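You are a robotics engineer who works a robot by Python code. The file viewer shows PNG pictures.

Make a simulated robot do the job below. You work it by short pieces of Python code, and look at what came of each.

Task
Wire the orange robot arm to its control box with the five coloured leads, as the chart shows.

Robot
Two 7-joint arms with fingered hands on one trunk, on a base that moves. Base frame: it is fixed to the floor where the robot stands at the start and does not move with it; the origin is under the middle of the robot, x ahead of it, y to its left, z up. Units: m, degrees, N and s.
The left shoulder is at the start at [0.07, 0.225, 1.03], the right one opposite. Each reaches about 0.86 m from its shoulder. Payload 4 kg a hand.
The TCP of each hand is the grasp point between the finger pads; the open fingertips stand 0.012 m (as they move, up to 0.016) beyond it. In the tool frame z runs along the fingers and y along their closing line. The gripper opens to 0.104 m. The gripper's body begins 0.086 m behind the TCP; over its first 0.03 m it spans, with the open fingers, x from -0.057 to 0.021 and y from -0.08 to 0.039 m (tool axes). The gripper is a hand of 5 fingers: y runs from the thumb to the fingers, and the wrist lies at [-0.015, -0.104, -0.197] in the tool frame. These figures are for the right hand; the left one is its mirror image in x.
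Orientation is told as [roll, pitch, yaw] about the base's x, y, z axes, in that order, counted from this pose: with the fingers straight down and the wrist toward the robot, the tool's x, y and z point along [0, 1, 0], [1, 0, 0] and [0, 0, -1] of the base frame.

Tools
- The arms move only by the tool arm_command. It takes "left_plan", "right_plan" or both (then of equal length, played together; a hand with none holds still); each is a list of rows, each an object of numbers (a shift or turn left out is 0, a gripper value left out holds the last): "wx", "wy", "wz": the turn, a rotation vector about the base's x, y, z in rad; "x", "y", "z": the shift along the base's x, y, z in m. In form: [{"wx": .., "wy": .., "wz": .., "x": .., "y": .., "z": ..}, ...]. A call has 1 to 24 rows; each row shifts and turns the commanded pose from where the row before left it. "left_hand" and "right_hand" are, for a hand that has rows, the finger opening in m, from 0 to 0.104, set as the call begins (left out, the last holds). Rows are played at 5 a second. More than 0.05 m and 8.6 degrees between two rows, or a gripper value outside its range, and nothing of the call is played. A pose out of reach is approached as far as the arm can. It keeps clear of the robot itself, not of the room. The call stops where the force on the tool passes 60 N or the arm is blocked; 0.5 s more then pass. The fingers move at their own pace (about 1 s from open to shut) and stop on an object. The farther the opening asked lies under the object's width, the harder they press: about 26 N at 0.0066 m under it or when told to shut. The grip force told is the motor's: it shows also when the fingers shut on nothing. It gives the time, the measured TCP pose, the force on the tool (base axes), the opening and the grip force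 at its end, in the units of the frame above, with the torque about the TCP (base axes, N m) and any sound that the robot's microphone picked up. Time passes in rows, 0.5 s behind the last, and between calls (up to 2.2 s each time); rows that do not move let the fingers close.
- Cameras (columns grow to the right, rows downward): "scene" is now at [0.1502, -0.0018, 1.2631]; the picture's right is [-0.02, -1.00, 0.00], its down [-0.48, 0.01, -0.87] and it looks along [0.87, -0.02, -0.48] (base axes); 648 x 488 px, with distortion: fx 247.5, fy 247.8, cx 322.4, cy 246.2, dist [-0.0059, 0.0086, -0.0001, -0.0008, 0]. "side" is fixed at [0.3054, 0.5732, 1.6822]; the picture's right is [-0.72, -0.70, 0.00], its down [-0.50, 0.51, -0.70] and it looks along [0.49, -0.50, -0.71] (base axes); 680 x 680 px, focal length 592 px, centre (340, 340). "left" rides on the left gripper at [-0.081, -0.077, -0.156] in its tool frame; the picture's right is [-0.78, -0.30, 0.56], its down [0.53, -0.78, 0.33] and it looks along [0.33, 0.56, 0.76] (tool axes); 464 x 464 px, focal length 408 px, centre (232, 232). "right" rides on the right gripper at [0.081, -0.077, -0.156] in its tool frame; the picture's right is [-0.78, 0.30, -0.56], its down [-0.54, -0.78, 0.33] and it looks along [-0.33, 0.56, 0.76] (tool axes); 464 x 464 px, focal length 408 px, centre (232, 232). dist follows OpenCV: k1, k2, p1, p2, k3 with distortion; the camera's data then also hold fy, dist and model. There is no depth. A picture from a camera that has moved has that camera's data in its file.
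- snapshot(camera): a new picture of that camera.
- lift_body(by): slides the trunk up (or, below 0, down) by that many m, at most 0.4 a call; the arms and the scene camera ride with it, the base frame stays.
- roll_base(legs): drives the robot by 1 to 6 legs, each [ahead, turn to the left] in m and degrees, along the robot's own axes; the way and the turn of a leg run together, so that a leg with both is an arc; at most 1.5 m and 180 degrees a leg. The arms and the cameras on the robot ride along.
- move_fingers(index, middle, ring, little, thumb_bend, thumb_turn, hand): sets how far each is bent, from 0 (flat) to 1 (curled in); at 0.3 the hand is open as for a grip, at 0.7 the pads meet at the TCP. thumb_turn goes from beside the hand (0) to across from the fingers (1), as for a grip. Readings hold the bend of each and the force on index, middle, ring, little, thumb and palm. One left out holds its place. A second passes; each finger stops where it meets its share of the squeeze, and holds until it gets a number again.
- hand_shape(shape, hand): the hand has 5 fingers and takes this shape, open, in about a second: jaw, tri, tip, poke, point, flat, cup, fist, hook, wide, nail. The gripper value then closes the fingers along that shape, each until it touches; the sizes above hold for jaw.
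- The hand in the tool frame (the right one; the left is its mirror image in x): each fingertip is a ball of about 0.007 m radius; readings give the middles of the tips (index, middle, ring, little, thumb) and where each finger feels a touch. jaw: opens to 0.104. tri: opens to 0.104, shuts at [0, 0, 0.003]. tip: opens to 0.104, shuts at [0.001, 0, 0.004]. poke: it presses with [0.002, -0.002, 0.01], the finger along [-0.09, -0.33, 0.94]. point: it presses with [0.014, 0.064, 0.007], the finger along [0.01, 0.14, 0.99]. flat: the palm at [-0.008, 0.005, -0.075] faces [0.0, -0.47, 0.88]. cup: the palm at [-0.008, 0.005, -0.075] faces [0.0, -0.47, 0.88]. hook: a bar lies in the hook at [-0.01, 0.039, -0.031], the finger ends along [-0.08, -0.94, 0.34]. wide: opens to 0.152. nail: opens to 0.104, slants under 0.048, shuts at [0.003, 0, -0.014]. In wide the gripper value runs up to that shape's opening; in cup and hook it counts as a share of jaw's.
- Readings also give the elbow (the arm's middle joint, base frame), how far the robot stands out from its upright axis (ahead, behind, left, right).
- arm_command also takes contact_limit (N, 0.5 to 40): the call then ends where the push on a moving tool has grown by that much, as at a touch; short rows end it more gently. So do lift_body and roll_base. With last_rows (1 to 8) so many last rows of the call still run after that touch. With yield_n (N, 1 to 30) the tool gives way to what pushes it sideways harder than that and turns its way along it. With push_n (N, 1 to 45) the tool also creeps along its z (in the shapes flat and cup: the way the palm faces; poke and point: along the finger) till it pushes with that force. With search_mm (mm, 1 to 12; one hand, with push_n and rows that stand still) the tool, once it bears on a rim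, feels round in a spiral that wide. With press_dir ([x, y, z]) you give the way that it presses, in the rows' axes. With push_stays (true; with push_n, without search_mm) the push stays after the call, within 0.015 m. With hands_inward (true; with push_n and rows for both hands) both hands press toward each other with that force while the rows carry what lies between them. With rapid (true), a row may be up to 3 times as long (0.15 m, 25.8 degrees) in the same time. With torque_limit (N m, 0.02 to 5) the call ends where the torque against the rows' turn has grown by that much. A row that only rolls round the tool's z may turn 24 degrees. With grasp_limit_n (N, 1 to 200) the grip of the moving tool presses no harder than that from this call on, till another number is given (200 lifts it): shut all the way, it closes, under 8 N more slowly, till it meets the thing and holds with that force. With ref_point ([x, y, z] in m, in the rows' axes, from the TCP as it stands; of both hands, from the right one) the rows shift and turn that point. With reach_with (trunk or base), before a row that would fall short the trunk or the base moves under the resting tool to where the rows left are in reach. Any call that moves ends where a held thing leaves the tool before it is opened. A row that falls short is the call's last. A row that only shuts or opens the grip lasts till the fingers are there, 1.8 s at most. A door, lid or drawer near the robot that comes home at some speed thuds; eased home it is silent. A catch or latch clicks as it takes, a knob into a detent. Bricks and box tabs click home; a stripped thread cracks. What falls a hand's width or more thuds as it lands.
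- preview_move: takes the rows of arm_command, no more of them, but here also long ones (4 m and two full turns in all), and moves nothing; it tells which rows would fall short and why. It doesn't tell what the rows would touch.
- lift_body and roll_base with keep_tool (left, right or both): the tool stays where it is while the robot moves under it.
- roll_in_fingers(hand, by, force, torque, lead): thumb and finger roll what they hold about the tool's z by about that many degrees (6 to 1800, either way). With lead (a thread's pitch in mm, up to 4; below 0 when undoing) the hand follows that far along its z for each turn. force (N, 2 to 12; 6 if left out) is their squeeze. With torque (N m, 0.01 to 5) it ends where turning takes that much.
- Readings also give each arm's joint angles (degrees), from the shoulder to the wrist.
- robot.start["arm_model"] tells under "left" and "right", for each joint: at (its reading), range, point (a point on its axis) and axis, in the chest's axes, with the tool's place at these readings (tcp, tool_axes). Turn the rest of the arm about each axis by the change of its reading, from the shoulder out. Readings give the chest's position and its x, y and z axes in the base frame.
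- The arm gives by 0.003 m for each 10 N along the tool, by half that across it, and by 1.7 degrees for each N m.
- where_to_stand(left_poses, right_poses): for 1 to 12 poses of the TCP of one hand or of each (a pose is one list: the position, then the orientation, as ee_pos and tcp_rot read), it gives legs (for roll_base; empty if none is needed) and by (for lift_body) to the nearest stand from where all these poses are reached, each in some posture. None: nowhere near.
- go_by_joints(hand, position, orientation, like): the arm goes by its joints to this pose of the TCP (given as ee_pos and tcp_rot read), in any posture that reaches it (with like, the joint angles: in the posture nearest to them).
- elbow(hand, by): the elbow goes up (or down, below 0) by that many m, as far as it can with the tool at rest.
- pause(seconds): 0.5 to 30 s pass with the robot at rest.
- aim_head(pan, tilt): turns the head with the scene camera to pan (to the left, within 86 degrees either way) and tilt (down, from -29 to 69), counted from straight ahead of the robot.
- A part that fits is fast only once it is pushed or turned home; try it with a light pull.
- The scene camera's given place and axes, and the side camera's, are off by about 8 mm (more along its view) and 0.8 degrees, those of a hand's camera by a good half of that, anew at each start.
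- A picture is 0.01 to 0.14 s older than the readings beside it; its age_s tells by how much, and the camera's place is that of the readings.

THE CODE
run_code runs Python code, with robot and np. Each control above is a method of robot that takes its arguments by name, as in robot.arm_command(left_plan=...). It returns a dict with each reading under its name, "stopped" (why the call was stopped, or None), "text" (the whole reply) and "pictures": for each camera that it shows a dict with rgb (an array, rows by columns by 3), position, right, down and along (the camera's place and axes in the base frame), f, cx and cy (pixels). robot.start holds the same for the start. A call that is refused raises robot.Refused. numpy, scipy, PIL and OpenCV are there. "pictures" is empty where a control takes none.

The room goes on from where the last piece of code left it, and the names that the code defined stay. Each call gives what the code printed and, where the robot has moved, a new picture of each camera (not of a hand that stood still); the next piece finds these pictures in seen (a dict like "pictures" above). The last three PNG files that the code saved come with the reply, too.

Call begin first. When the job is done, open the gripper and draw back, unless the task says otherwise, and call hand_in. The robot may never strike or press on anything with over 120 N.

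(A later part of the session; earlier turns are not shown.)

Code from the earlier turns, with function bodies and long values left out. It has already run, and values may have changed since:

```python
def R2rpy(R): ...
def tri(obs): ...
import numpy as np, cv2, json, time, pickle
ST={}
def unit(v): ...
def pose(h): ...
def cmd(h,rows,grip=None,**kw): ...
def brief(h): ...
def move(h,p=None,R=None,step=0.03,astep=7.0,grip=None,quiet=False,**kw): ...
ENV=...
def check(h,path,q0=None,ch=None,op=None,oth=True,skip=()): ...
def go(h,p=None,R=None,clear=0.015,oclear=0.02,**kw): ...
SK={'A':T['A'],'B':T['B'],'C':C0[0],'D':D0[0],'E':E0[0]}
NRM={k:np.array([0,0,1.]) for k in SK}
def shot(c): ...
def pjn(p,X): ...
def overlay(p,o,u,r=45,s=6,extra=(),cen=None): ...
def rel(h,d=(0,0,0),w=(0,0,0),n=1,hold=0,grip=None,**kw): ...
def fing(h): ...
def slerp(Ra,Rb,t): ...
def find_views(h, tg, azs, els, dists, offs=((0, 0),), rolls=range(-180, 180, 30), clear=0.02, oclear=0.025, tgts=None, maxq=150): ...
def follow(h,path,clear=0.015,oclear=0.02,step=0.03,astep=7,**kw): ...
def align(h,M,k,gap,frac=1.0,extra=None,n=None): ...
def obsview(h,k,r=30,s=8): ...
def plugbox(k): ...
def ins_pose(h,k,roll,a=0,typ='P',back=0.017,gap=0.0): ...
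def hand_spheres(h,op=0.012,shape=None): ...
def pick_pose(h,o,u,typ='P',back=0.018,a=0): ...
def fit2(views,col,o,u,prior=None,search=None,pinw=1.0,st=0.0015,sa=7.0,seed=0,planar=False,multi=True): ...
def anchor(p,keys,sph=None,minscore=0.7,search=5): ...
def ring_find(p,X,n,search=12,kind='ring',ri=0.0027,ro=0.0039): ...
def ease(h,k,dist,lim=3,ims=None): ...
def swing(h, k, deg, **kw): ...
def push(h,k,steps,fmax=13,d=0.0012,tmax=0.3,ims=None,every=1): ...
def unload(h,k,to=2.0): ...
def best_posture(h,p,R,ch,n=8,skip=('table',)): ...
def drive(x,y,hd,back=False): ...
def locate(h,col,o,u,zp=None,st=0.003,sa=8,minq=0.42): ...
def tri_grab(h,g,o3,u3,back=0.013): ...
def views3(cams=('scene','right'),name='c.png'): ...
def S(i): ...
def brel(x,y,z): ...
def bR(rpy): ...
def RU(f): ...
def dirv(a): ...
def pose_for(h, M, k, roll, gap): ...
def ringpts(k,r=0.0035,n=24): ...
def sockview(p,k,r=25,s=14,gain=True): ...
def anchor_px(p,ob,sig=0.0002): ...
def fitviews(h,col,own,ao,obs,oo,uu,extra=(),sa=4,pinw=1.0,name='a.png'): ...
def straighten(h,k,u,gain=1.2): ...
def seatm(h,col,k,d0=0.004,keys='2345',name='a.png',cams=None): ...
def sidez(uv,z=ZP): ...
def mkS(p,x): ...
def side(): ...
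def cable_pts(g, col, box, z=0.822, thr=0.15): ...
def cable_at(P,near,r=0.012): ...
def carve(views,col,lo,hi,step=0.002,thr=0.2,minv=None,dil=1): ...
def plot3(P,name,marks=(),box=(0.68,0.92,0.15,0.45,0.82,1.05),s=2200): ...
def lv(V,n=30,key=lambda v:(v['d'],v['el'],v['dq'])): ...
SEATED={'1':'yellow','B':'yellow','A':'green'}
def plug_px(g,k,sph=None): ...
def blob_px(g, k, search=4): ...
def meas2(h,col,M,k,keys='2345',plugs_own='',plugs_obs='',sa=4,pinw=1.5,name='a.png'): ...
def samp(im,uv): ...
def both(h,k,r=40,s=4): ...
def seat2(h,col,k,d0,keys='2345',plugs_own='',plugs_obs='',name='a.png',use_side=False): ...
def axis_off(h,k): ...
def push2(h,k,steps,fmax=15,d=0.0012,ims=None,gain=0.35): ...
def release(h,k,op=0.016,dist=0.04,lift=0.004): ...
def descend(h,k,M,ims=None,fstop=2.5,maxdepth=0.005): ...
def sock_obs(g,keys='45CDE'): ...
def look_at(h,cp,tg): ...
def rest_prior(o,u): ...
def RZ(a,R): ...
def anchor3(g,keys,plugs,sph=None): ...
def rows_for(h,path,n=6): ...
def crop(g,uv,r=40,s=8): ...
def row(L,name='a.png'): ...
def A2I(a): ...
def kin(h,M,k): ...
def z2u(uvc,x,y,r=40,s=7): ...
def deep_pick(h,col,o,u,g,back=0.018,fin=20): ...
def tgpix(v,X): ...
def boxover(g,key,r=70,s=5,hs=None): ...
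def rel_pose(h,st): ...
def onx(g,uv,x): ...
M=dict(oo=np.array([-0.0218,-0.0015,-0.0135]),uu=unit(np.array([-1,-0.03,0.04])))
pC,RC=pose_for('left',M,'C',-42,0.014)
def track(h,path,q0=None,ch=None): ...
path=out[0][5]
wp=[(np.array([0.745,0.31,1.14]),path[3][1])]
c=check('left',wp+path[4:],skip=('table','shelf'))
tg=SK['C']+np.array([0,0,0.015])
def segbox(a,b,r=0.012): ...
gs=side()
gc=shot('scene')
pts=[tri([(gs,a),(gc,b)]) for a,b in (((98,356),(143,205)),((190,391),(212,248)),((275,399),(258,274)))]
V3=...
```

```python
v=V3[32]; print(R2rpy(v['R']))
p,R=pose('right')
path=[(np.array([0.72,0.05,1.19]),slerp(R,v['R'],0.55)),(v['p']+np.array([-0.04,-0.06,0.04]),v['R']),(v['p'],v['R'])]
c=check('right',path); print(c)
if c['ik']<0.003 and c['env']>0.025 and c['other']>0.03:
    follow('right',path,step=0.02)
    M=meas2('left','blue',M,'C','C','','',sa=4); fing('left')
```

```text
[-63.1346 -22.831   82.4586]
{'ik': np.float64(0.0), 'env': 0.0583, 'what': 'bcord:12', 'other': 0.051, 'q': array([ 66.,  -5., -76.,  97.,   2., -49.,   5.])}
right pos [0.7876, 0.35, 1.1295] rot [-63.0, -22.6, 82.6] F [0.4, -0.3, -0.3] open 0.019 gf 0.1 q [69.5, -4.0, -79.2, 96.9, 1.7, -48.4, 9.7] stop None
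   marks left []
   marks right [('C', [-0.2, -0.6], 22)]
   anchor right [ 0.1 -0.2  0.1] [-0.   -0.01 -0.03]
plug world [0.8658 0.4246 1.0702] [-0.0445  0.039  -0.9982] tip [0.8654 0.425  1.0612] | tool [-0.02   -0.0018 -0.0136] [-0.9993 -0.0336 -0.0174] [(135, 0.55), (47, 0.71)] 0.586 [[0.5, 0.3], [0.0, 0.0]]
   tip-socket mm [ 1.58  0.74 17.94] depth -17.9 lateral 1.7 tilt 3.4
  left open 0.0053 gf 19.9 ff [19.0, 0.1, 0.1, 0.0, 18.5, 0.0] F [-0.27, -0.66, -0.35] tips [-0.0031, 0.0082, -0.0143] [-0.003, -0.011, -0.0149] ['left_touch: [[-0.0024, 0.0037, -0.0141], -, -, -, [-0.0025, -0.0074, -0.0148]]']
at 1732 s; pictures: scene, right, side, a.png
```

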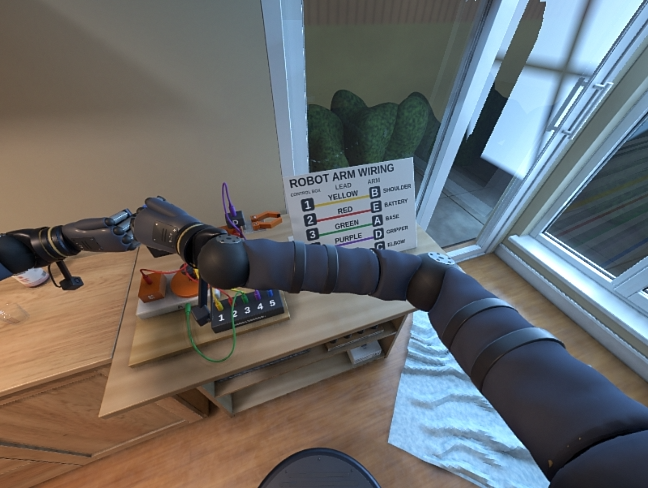

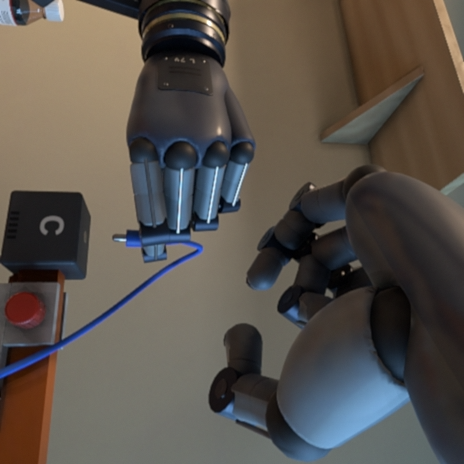

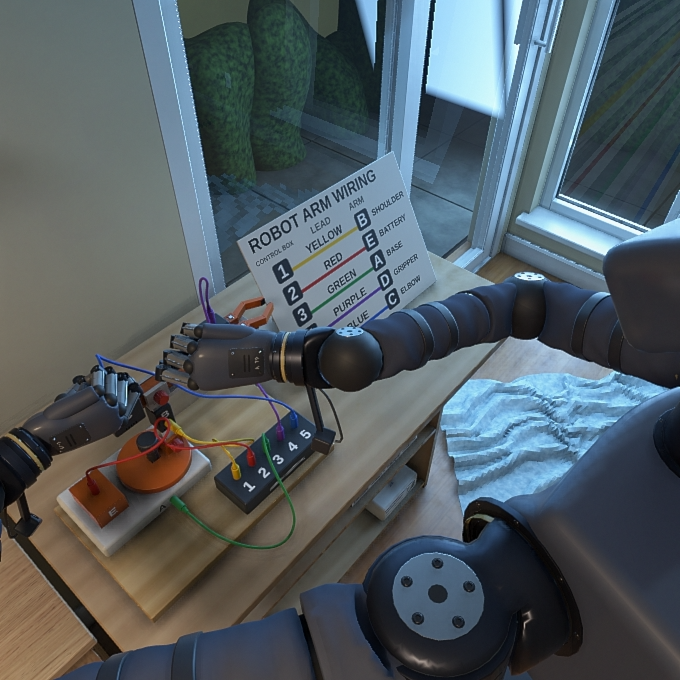

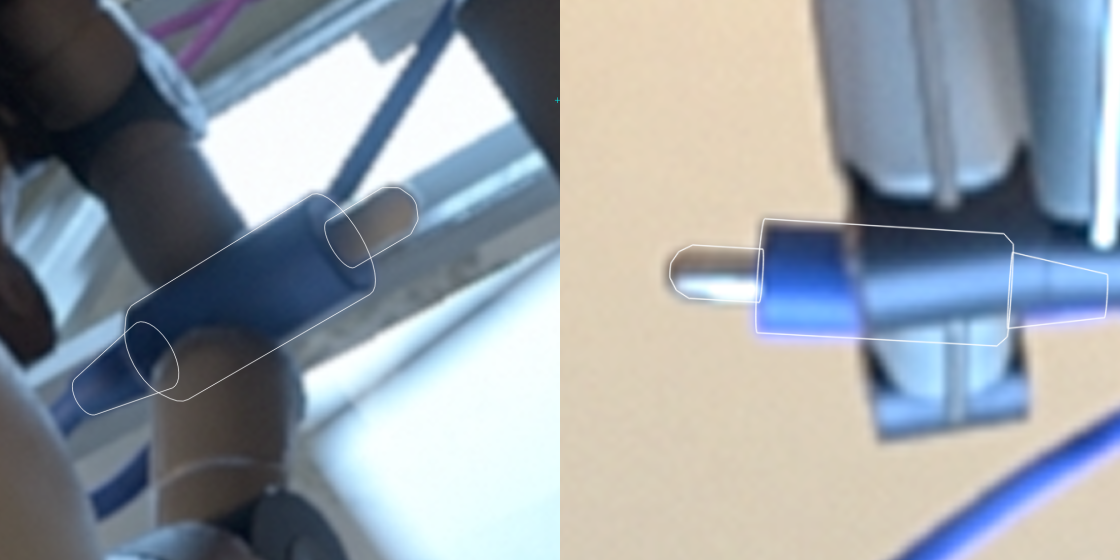

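```python
align('left',M,'C',0.012,0.6)
print(kin('left',M,'C'))
M=meas2('left','blue',M,'C','C','','',sa=3)
gl=shot('left'); gr=shot('right')
row([boxover(gl,'C',106,3),boxover(gr,'C',53,6)],'b.png')
```

```text
align d [-2.3 -0.1 -5.4] deg 2.0 clear (-0.0069, 'bcord:9')
[-2.59  0.37 12.39]
   marks left []
   marks right [('C', [-0.4, -0.4], 18)]
   anchor right [ 0.1 -0.1  0.2] [ 0.   -0.02 -0.02]
plug world [0.8619 0.4235 1.0645] [-0.028  -0.0015 -0.9996] tip [0.8617 0.4235 1.0555] | tool [-0.0199 -0.0012 -0.0132] [-0.9999 -0.0121 -0.0066] [(136, 0.59), (41, 0.78)] 0.631 [[0.3, 0.3], [-0.1, 0.0]]
   tip-socket mm [-2.12 -0.75 12.22] depth -12.2 lateral 2.2 tilt 1.6
at 1734 s; pictures: scene, left, side, a.png, b.png
```

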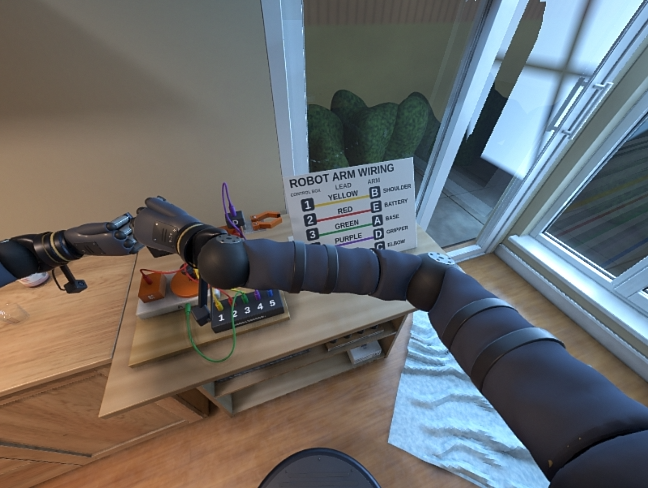

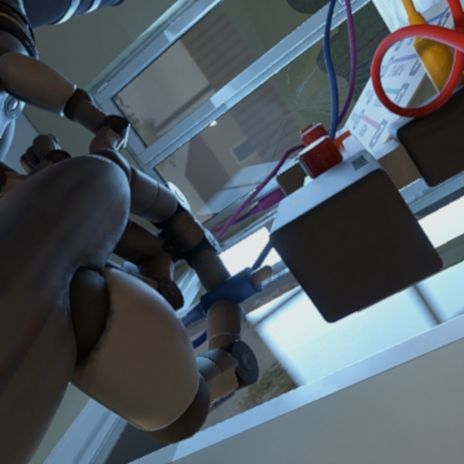

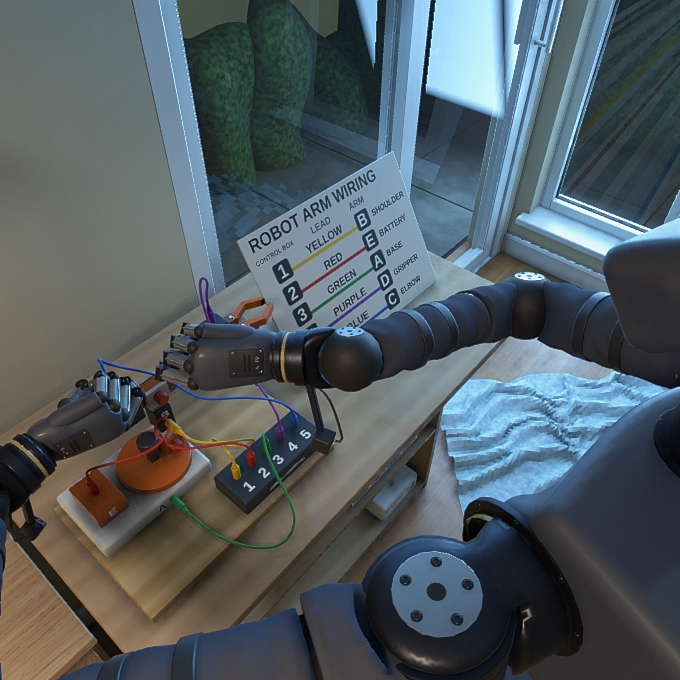

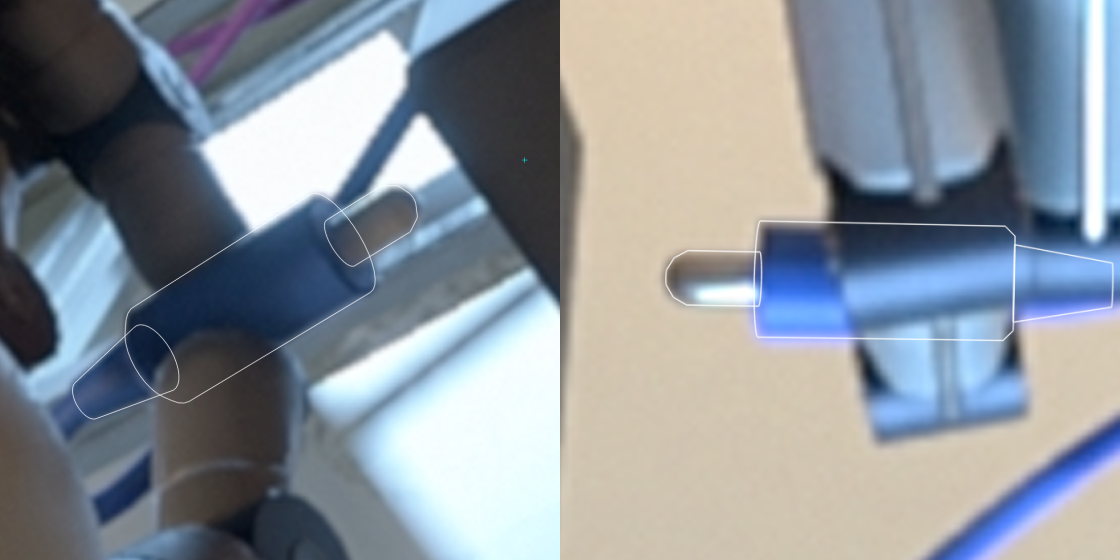

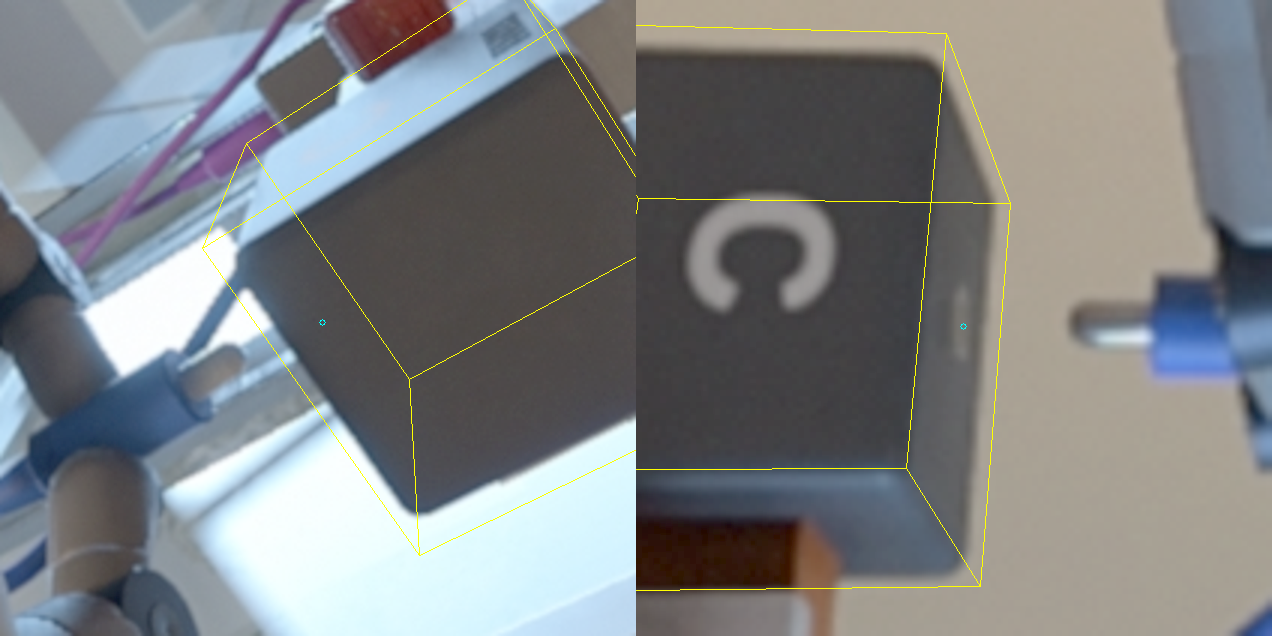

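```python
align('left',M,'C',0.006,0.5)
k_=kin('left',M,'C'); print(k_)
if np.hypot(k_[0],k_[1])>0.9:
    rel('left',(-0.0007*k_[0],-0.0007*k_[1],0),n=2,hold=1); print(kin('left',M,'C'))
im0=obsview('left','C')
ims=[]
descend('left','C',M,ims)
fing('left')
row([A2I(i).resize((300,300)) for i in [im0]+ims[-4:]])
```

```text
align d [ 1.7  0.7 -6.1] deg 0.8 clear (-0.0033, 'bcord:8')
[-0.84 -0.37  6.61]
[1.1  0.14 7.44]
  down depth -2.1 lat [ 2.8 -1.3  0. ] F [-0.1 -0.4  0. ]
  down depth -1.3 lat [1.9 1.1 0. ] F [-0.1 -0.4  0. ]
  down depth -1.1 lat [2.5 0.9 0. ] F [-0.2 -0.2  0. ]
  down depth -0.6 lat [0.  0.1 0. ] F [-0.3 -0.   1.2]
  down depth 0.8 lat [-0.3  0.1  0. ] F [-0.7 -0.4  1.7]
  down depth 2.2 lat [ 0.  -0.8  0. ] F [-0.9 -0.5  2.2]
  down depth 2.1 lat [-0.3  1.1  0. ] F [-0.6 -0.3  3.5]
  left open 0.0053 gf 19.8 ff [19.4, 0.0, 0.1, 0.1, 18.3, 0.1] F [-0.6, -0.3, 3.46] tips [-0.0031, 0.0082, -0.0143] [-0.0034, -0.0108, -0.0155] ['left_touch: [[-0.0027, 0.0035, -0.0134], -, -, -, [-0.0024, -0.0068, -0.0149]]']
at 1742 s; pictures: scene, left, side, a.png
```

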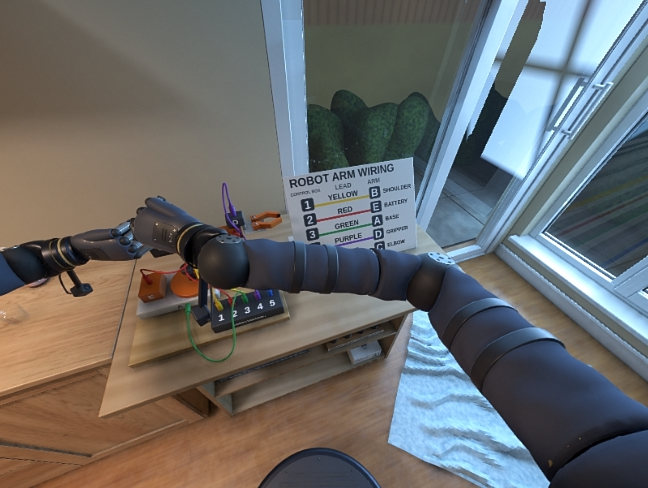

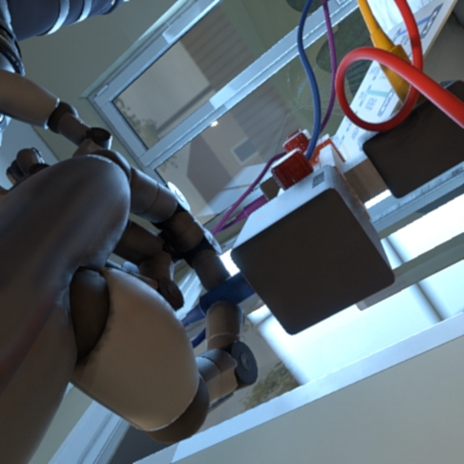

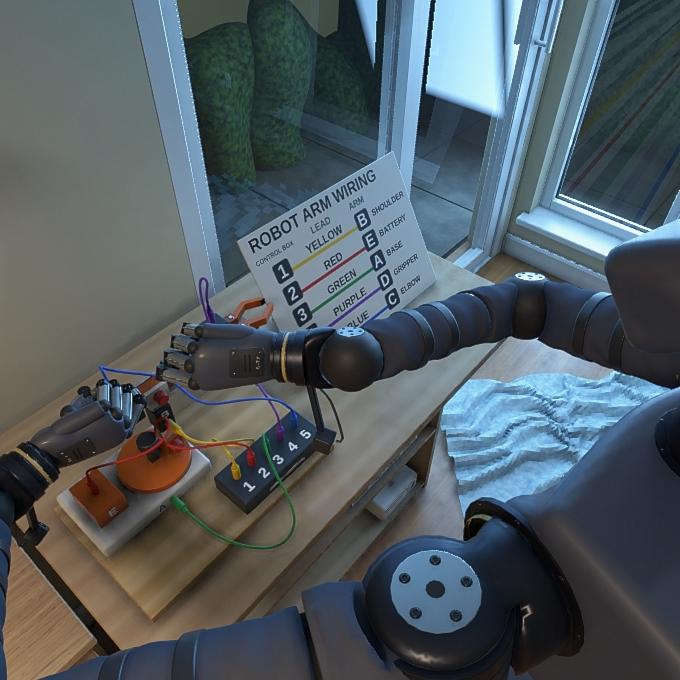

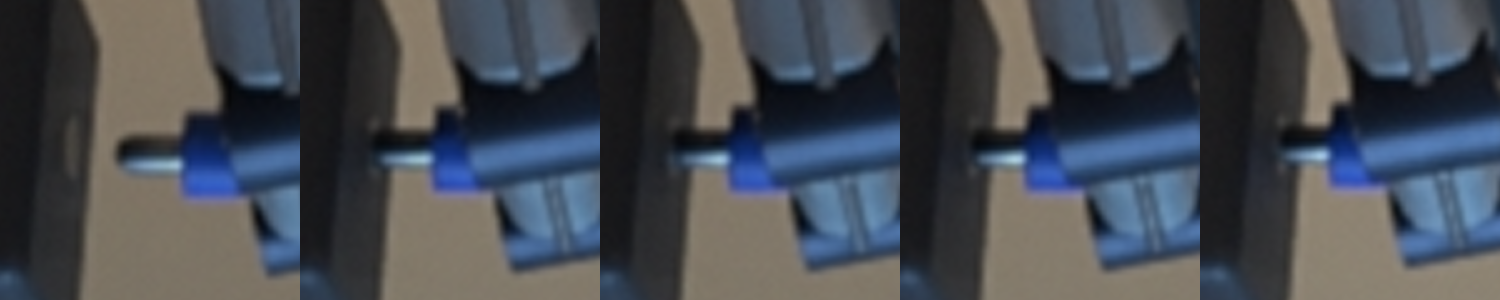

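```python
cmd('left',[{}]*2,grip=0.0,grasp_limit_n=24); fing('left')
swing('left','C',5)
ims=[]
push2('left','C',17,15,ims=ims,gain=0.2)
fing('left')
sel=ims[::max(1,len(ims)//4)][:4]+ims[-1:]
row([A2I(i).resize((300,300)) for i in sel])
```

```text
left open 0.0053 gf 24.1 ff [21.8, 0.0, 0.0, 0.0, 20.7, 0.0] F [-0.89, -0.5, 3.81] tips [-0.0031, 0.0082, -0.0143] [-0.0034, -0.0108, -0.0155] ['left_touch: [[-0.0032, 0.0042, -0.0138], -, -, -, [-0.0032, -0.0068, -0.0152]]']
  push 0 h 23.0 off [2.6 1.6 0. ] Fax 4.0 lat [-0.4 -1.3  0. ] T [-0.03  0.02 -0.04] 22.1 20.5 0.2 []
  push 1 h 21.9 off [1.4 1.6 0. ] Fax 5.0 lat [-0.5 -0.3  0. ] T [-0.01 -0.03 -0.06] 22.0 20.7 0.0 []
  push 2 h 21.7 off [1.5 1.8 0. ] Fax 5.4 lat [-0.3 -1.1  0. ] T [-0.04  0.03 -0.04] 22.1 20.4 0.1 []
  push 3 h 22.6 off [-0.1  0.8  0. ] Fax 6.7 lat [-0.4 -0.8  0. ] T [-0.01  0.02  0.03] 21.9 20.6 0.0 []
  push 4 h 22.3 off [-0.3  0.5  0. ] Fax 7.4 lat [-0.  -0.2  0. ] T [0.01 0.04 0.01] 21.9 20.7 0.1 []
  push 5 h 21.5 off [1.3 0.4 0. ] Fax 9.2 lat [-0.6 -0.8  0. ] T [-0.01  0.03 -0.03] 22.1 20.5 0.1 []
  push 6 h 19.7 off [0.7 1.  0. ] Fax 10.5 lat [-0.5 -0.8  0. ] T [ 0.   -0.01 -0.03] 21.9 20.6 0.1 []
  push 7 h 17.9 off [-0.3  0.4  0. ] Fax 8.0 lat [-0.3  0.2  0. ] T [-0.04  0.01 -0.  ] 21.8 21.4 0.1 []
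  push 8 h 17.4 off [-0.2  0.6  0. ] Fax 8.3 lat [-0.9 -0.7  0. ] T [-0.01 -0.01 -0.05] 21.8 21.0 0.1 []
  push 9 h 17.2 off [-0.2  0.5  0. ] Fax 9.1 lat [-1.1  0.2  0. ] T [-0.05 -0.02 -0.03] 22.1 21.7 0.1 []
  push 10 h 17.1 off [-0.3  0.5  0. ] Fax 11.3 lat [-0.5  0.8  0. ] T [ 0.   -0.03  0.01] 21.8 22.0 0.1 []
  push 11 h 16.8 off [-0.4  0.5  0. ] Fax 12.7 lat [0.3 1.2 0. ] T [-0.03  0.01  0.01] 21.3 21.9 0.1 []
  push 12 h 17.1 off [-1.2  1.1  0. ] Fax 15.8 lat [-0.3  1.4  0. ] T [-0.02 -0.01  0.01] 21.0 21.9 0.1 []
  left open 0.0059 gf 24.1 ff [21.0, 0.0, 0.1, 0.0, 21.9, 0.0] F [-0.34, 1.45, 15.81] tips [-0.0031, 0.0082, -0.0143] [-0.0024, -0.0113, -0.0157] ['left_touch: [[-0.0039, 0.0042, -0.0144], -, -, -, [-0.0034, -0.0075, -0.0159]]']
at 1755 s; pictures: scene, left, side, a.png
```

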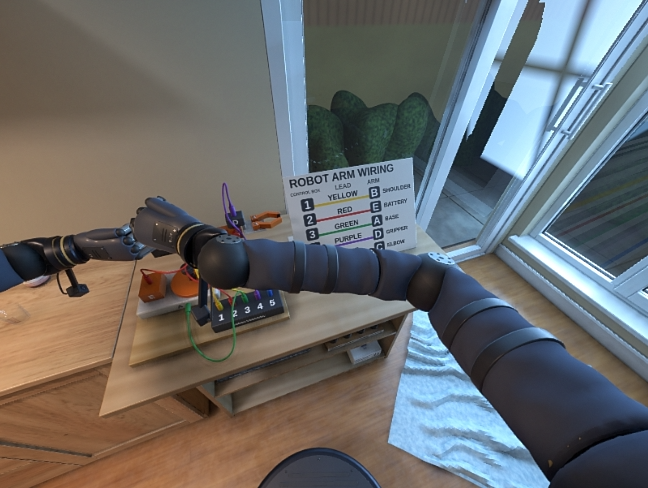

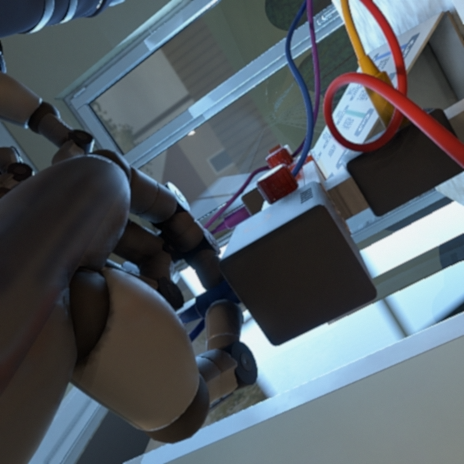

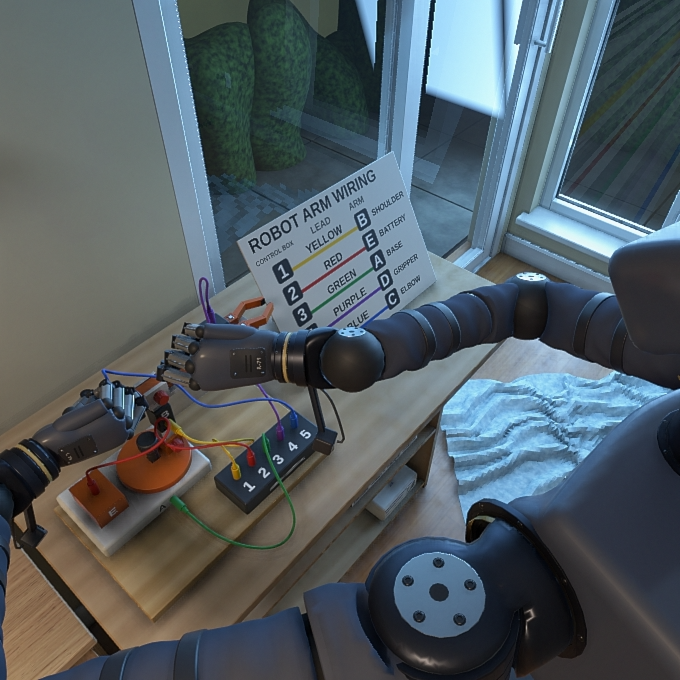

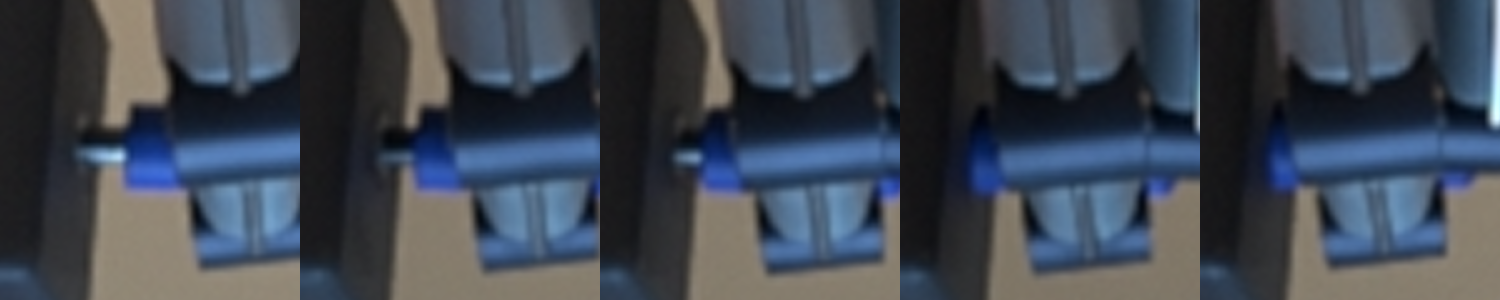

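```python
unload('left','C')
im0=obsview('left','C')
for i in range(8):
    rel('left',(0,0,0.0008),n=1,hold=3)
    F=ST['left_mean force']; print('pull',F)
    if F[2]<-2.5: break
im1=obsview('left','C')
push2('left','C',12,11,gain=0.1)
release('left','C')
SEATED['C']='blue'; ENV['pC']=plugbox('C')
r=seat2('left','blue','C',0.0005,'','','')
row([A2I(im0),A2I(im1)],'b.png')
```

```text
unloaded [-0.27, -0.54, 1.2]
pull [-0.14, 0.76, -0.91]
pull [-0.1, 1.62, -2.13]
pull [-0.19, 0.98, -4.42]
  push 0 h 17.3 off [0.3 0.4 0. ] Fax -4.3 lat [0.3 0.5 0. ] T [ 0.04 -0.04  0.03] 21.7 22.3 0.0 []
  push 1 h 16.8 off [-0.1  0.3  0. ] Fax -1.3 lat [1.2 1.  0. ] T [ 0.02 -0.    0.04] 21.6 22.6 0.1 []
  push 2 h 17.6 off [-0.4  0.3  0. ] Fax 1.9 lat [0.1 0.7 0. ] T [ 0.03  0.03 -0.  ] 22.1 22.2 0.0 []
  push 3 h 17.5 off [-0.4  0.3  0. ] Fax 2.9 lat [0.4 0.1 0. ] T [ 0.02  0.01 -0.  ] 22.1 22.0 0.0 []
  push 4 h 17.3 off [ 1.3 -0.2  0. ] Fax 5.3 lat [0.  0.2 0. ] T [-0.03 -0.04  0.01] 22.0 22.1 0.1 []
  push 5 h 17.3 off [ 1.2 -0.2  0. ] Fax 6.4 lat [0.2 0.9 0. ] T [-0.02 -0.02  0.02] 22.0 22.2 0.1 []
  push 6 h 16.9 off [ 1.1 -0.1  0. ] Fax 7.9 lat [0.5 0.9 0. ] T [-0.05  0.01  0.01] 21.8 22.4 0.1 []
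  push 7 h 16.0 off [ 0.8 -0.3  0. ] Fax 11.1 lat [0.6 0.9 0. ] T [-0.02  0.04  0.04] 21.5 22.6 0.1 []
  unloaded [-0.05, 1.71, 1.66]
  left open 0.0161 gf 0.0 ff [0.0, 0.1, 0.1, 0.1, 0.0, 0.0] F [-0.05, 0.74, 0.33] tips [-0.0031, 0.0153, -0.0127] [-0.0027, -0.0159, -0.0157] []
left pos [0.8639, 0.4228, 1.0639] rot [85.0, -1.3, -132.1] F [0.1, 0.4, -0.5] open 0.0161 gf 0.0 q [79.3, 79.1, -101.2, 82.2, 9.4, 61.7, -19.1] stop None
   marks left []
   marks right []
  out 3.1 mm u [ 0.004  0.037 -0.999] 0.441 [(184, 0.43), (140, 0.48)] pinch [-29.   27.4  34.2]
at 1777 s; pictures: scene, left, side, a.png, b.png
```

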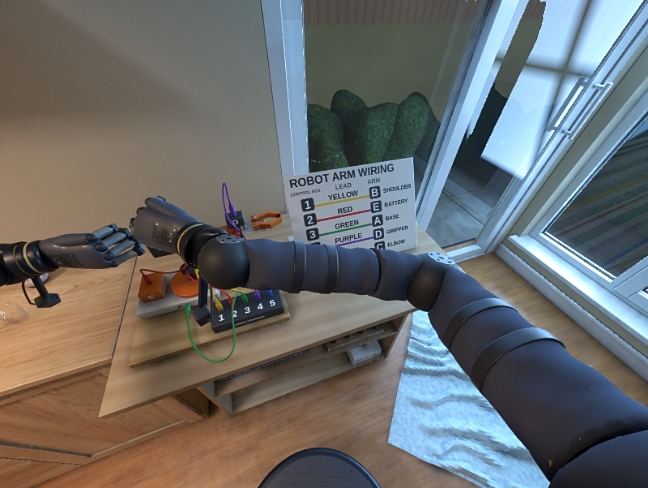

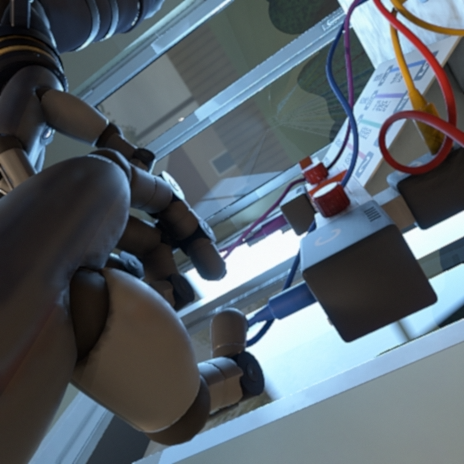

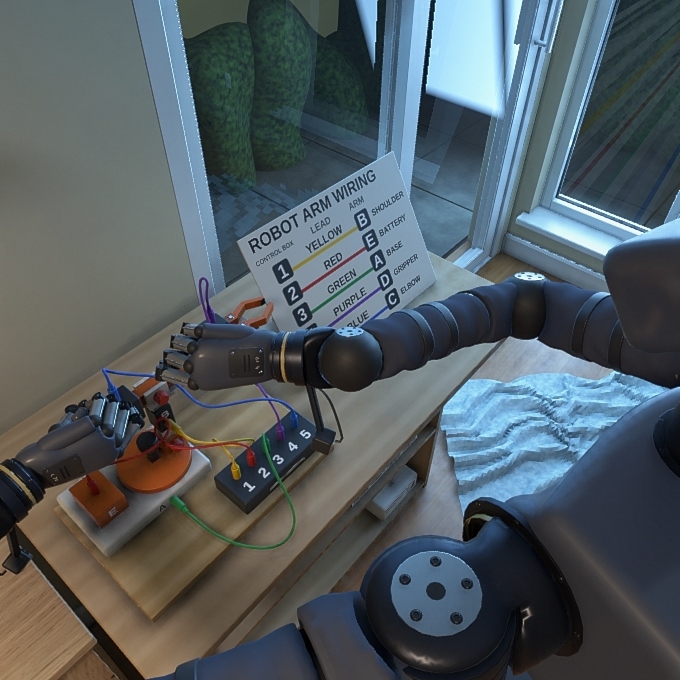

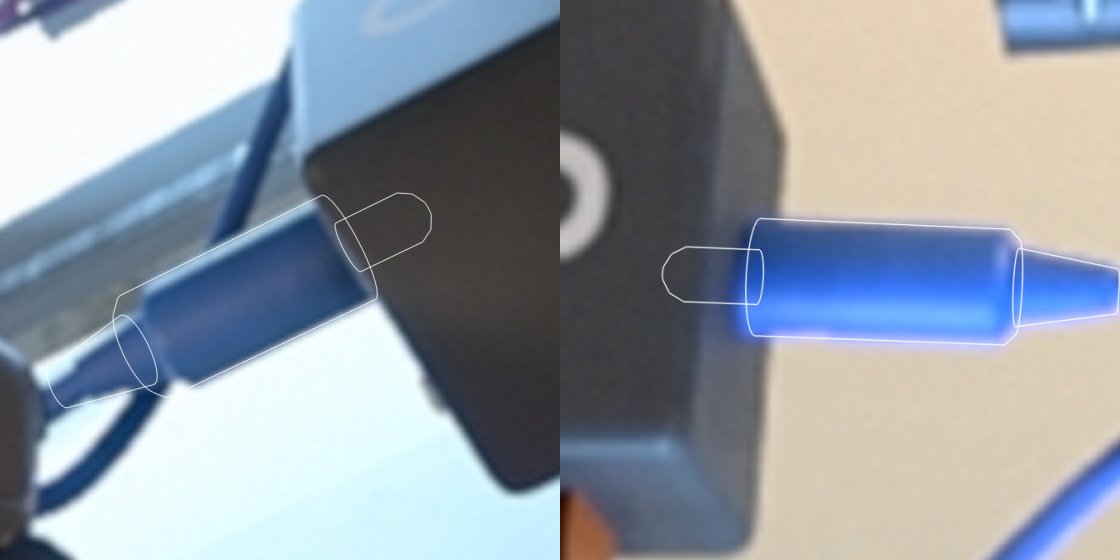

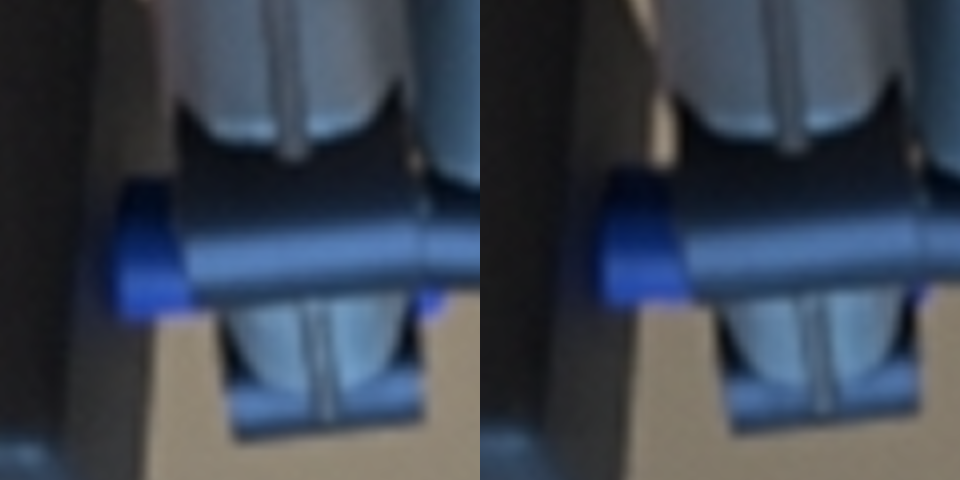

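```python
p,R=pose('left')
path=[(p+np.array([-0.05,0.06,0.04]),R),(np.array([0.70,0.60,1.15]),R)]
c=check('left',path); print(c)
if c['ik']<0.003 and c['env']>0.01 and c['other']>0.02: follow('left',path,clear=0.01)
p,R=pose('right')
go('right',p+np.array([0,0,-0.04]),R,clear=0.012)
g=shot('right'); print(np.array(g['position'])-SK['C'])
o_=SK['C']; uv=np.array(pjn(g,o_+np.array([0,0,0.012]))).ravel()
im=overlay(g,SK['C'],np.array([0,0,-1.]),r=35,s=9)
row([crop(g,uv,35,9),A2I(im)])
```

```text
{'ik': np.float64(0.0), 'env': 0.0415, 'what': 'pC:12', 'other': 0.059, 'q': array([ 83., 113., -95.,  90.,   0.,  87.,  -7.])}
left pos [0.7011, 0.5999, 1.1491] rot [85.0, -1.3, -132.0] F [0.3, -0.1, -0.6] open 0.0161 gf 0.1 q [84.2, 112.5, -95.1, 89.4, -0.3, 86.8, -6.2] stop None
right pos [0.7871, 0.3497, 1.0898] rot [-63.1, -22.7, 82.6] F [0.2, 0.1, -0.2] open 0.019 gf 0.2 q [70.4, -2.7, -86.3, 95.7, -4.9, -46.1, 19.7] stop None
   err mm 1.7 deg 0.1
[-0.2616 -0.1194  0.0114]
at 1780 s; pictures: scene, right, left, side, a.png
```

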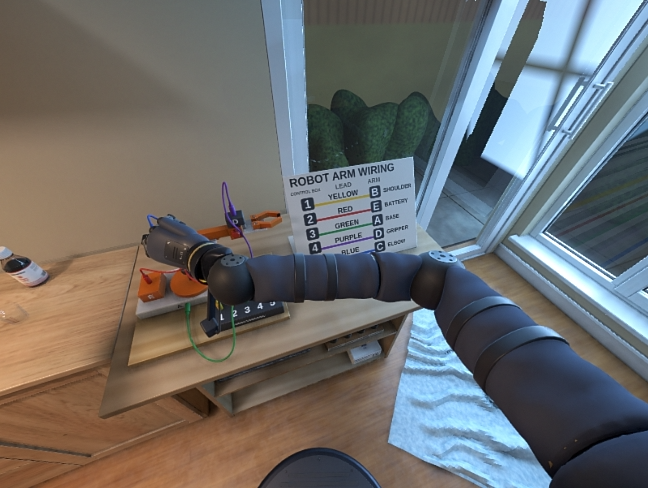

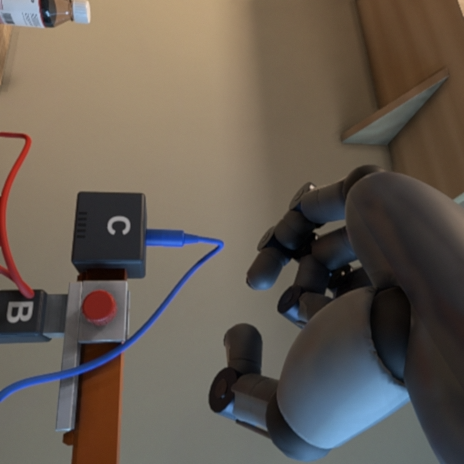

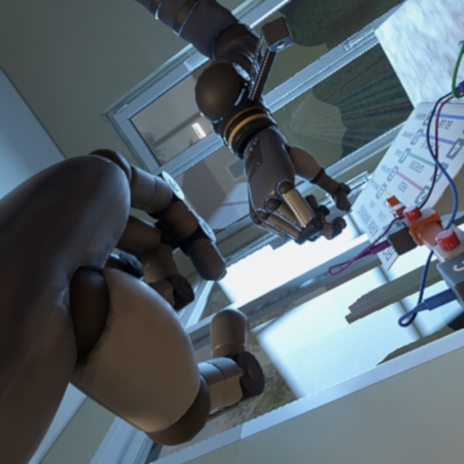

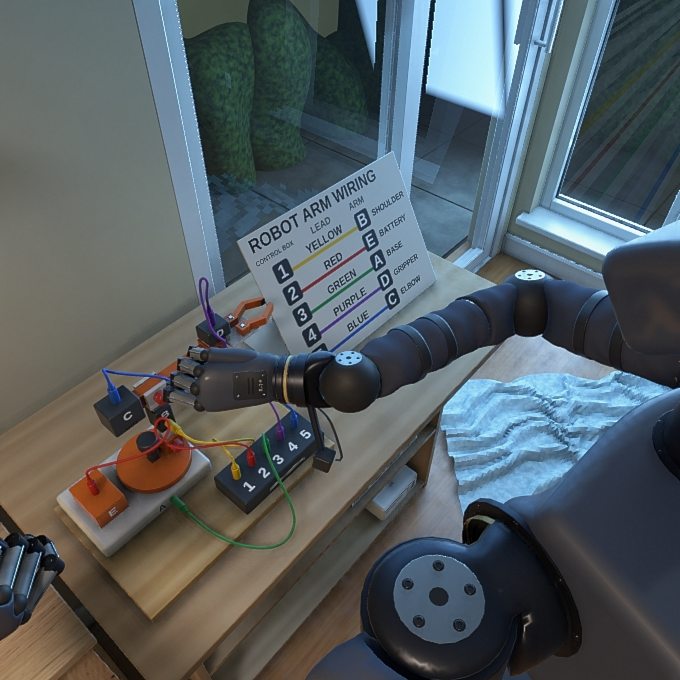

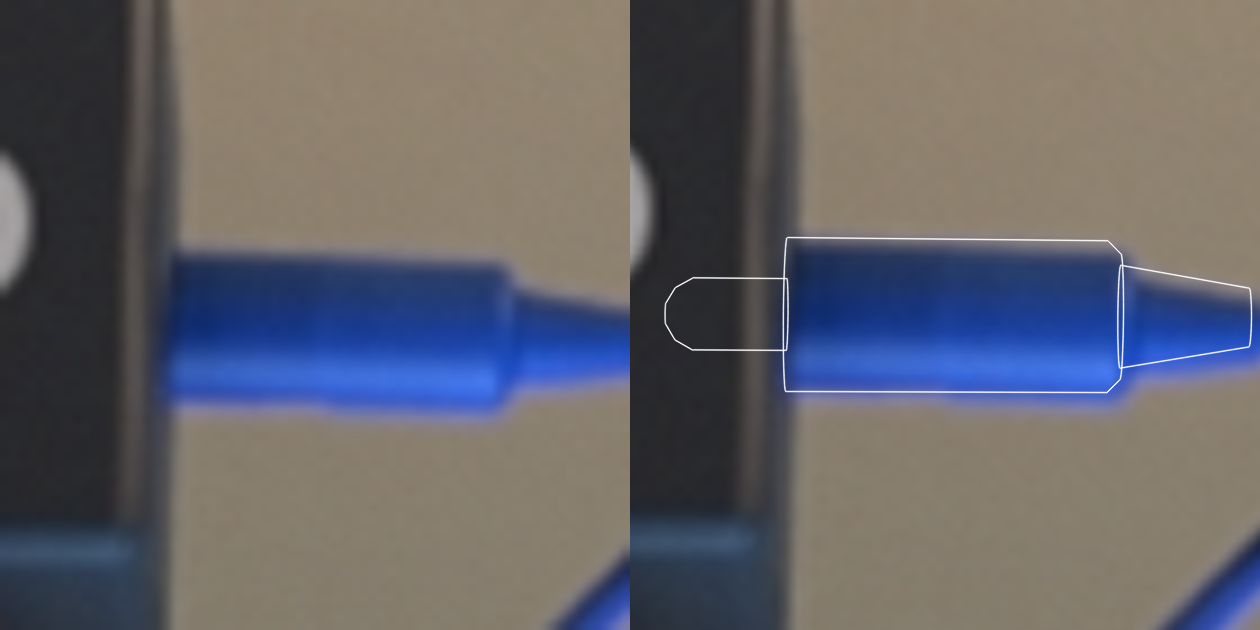

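```python
p,R=pose('right')
follow('right',[(p+np.array([-0.08,-0.07,0.06]),R),(np.array([0.66,0.10,1.16]),R)])
ENV['gcord']=(np.array([0.70,0.35,0.885]),np.array([0.085,0.10,0.065]),np.eye(3))
tg=SK['3']+np.array([0,0,0.012])
Vb=find_views('right',tg,azs=[-150,-165],els=[6,12],dists=[0.32],offs=((0,0),(-15,-15),(-18,0),(0,-18)),clear=0.035,oclear=0.05)
lv(Vb,n=10)
print({k:np.round(NRM[k],2).tolist() for k in NRM}, {k:np.round(SK[k],3).tolist() for k in 'ABE'})
```

```text
Traceback (most recent call last):
  File "code327", line 2, in <module>
    follow('right',[(p+np.array([-0.08,-0.07,0.06]),R),(np.array([0.66,0.10,1.16]),R)])
    ~~~~~~^^^^^^^^^^^^^^^^^^^^^^^^^^^^^^^^^^^^^^^^^^^^^^^^^^^^^^^^^^^^^^^^^^^^^^^^^^^^^
  File "code47", line 11, in follow
    if c['ik']>0.004 or c['env']<clear or c['other']<oclear: raise RuntimeError('path check failed %s %s'%(h,c))
                                                             ^^^^^^^^^^^^^^^^^^^^^^^^^^^^^^^^^^^^^^^^^^^^^^^^^^^
RuntimeError: path check failed right {'ik': np.float64(0.014), 'env': 0.0501, 'what': 'bcord:21', 'other': 0.189, 'q': array([ 77.,  50., -79., 140.,  14., -38.,  15.])}
at 1780 s; pictures: none, as the robot has not moved
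```

```python
Rp=bR([0,-20,20]); pp=brel(0.52,-0.32,1.15)
follow('right',[(v['p']+np.array([-0.04,-0.06,0.04]),v['R']),(np.array([0.72,0.05,1.19]),slerp(Rp,v['R'],0.55)),(pp,Rp)])
ENV['gcord']=(np.array([0.70,0.35,0.885]),np.array([0.085,0.10,0.065]),np.eye(3))
tg=SK['3']+np.array([0,0,0.012])
Vb=find_views('right',tg,azs=[-135,-150],els=[6,12],dists=[0.32],offs=((0,0),(-15,-15),(-18,0),(0,-18)),clear=0.035,oclear=0.05)
lv(Vb,n=10)
print({k:np.round(NRM[k],2).tolist() for k in NRM}, {k:np.round(SK[k],3).tolist() for k in 'ABE'})
```

```text
right pos [0.6375, -0.2266, 1.1503] rot [0.2, -19.8, 4.5] F [-0.3, -0.5, -0.2] open 0.019 gf 0.0 q [67.7, 84.5, -52.2, 121.4, 77.9, -50.3, 21.8] stop None
8 -135 6 0.32 -90 (0, 0) 48 [0.685 0.15  0.899] [ 61.  37. -96. 110.  30.  -9. -22.]
12 -135 6 0.32 -60 (0, 0) 66 [0.68  0.153 0.881] [  69.   35. -111.  100.   49.   16.   -8.]
4 -135 6 0.32 -120 (0, 0) 68 [0.683 0.154 0.916] [ 57.  35. -93. 118.   9. -29. -32.]
11 -135 6 0.32 -90 (0, -18) 72 [0.71  0.096 0.901] [ 48.  40. -83. 113.   6. -24.  -3.]
15 -135 6 0.32 -30 (-18, 0) 72 [0.701 0.121 0.899] [ 29.  36. -64.  94.   6.  21.  39.]
43 -150 6 0.32 -60 (0, 0) 80 [0.652 0.175 0.881] [ 36.  36. -78. 112.  -3. -13.  24.]
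14 -135 6 0.32 -60 (-18, 0) 81 [0.698 0.129 0.932] [ 36.  39. -69. 103.  -3.  14.  23.]
13 -135 6 0.32 -60 (-15, -15) 82 [0.711 0.093 0.901] [ 35.  41. -69. 106.  -4.  -2.  26.]
1 -135 6 0.32 -150 (0, 0) 88 [0.675 0.164 0.93 ] [ 55.  31. -98. 121. -10. -45. -45.]
10 -135 6 0.32 -90 (-18, 0) 89 [0.683 0.148 0.958] [ 44.  41. -78. 113. -11.   3.   6.]
{'A': [-1.0, -0.06, -0.0], 'B': [-1.0, -0.06, -0.0], 'C': [0.0, 0.0, 1.0], 'D': [0.0, 0.0, 1.0], 'E': [0.0, 0.0, 1.0], '1': [0.0, 0.0, 1.0], '2': [0.0, 0.0, 1.0], '3': [0.0, 0.0, 1.0], '4': [0.0, 0.0, 1.0], '5': [0.0, 0.0, 1.0]} {'A': [0.799, 0.42, 0.856], 'B': [0.851, 0.37, 0.955], 'E': [0.859, 0.502, 0.903]}
at 1785 s; pictures: scene, right, side
```

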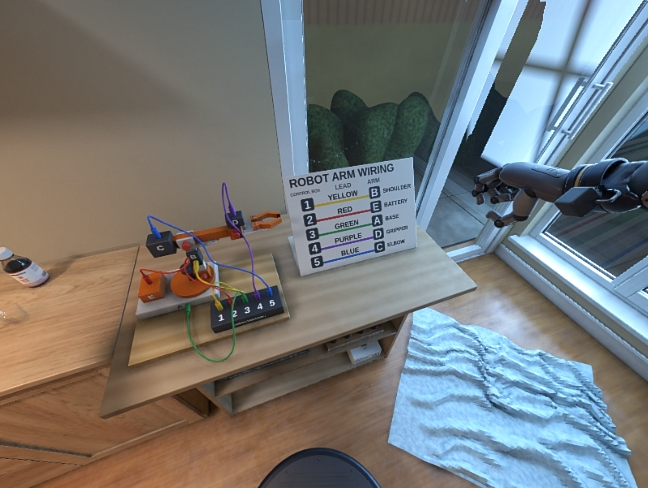

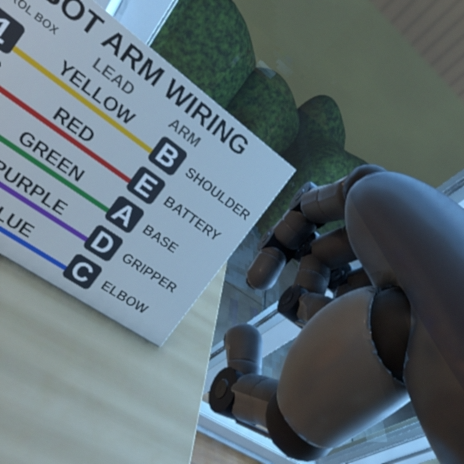

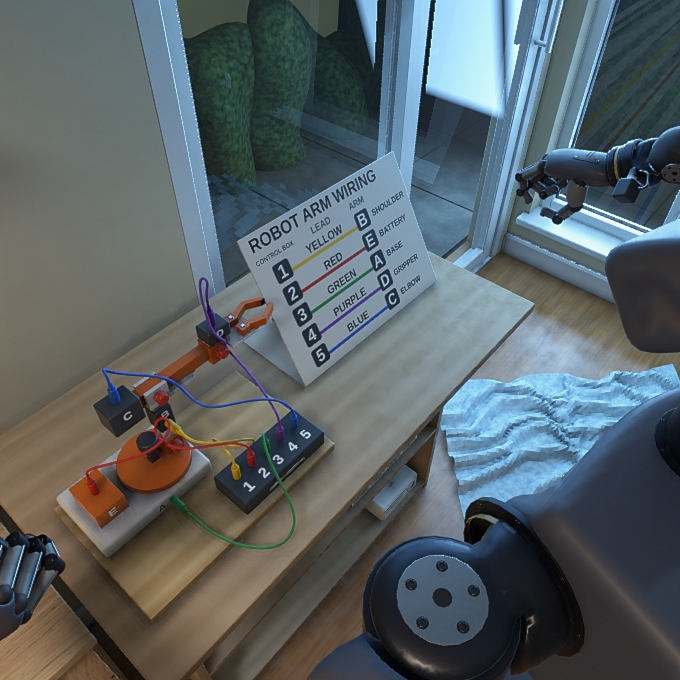

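```python
vb=Vb[11]
p,R=pose('right')
path=[(vb['p']+np.array([-0.02,-0.10,0.12]),slerp(R,vb['R'],0.7)),(vb['p'],vb['R'])]
c=check('right',path); print(c)
if c['ik']<0.003 and c['env']>0.025:
    follow('right',path,step=0.02)
    g=shot('right')
    L=[]
    for k in '12345ABDE':
        uv=np.array(pjn(g,SK[k]+NRM[k]*0.013)).ravel()
        if 10<uv[0]<454 and 10<uv[1]<454:
            L.append(A2I(overlay(g,SK[k],-NRM[k],r=28,s=6))); print(k,end=' ')
    row(L[:5],'a.png'); 
    if len(L)>5: row(L[5:],'b.png')
    crop(g,np.array(pjn(g,SK['3']+np.array([0,0,0.015]))).ravel(),75,6).save('c.png')
```

```text
{'ik': np.float64(0.0), 'env': 0.0534, 'what': 'box:8', 'other': 0.326, 'q': array([ 46.,  40., -80., 113.,   9., -24.,  -7.])}
right pos [0.7099, 0.0966, 0.9013] rot [-51.1, -12.6, 80.6] F [-0.3, 0.1, -0.7] open 0.019 gf 0.0 q [46.9, 40.0, -80.9, 113.5, 6.6, -24.0, -4.4] stop None
1 2 3 4 5 A B D E
at 1790 s; pictures: scene, right, side, a.png, b.png, c.png
```

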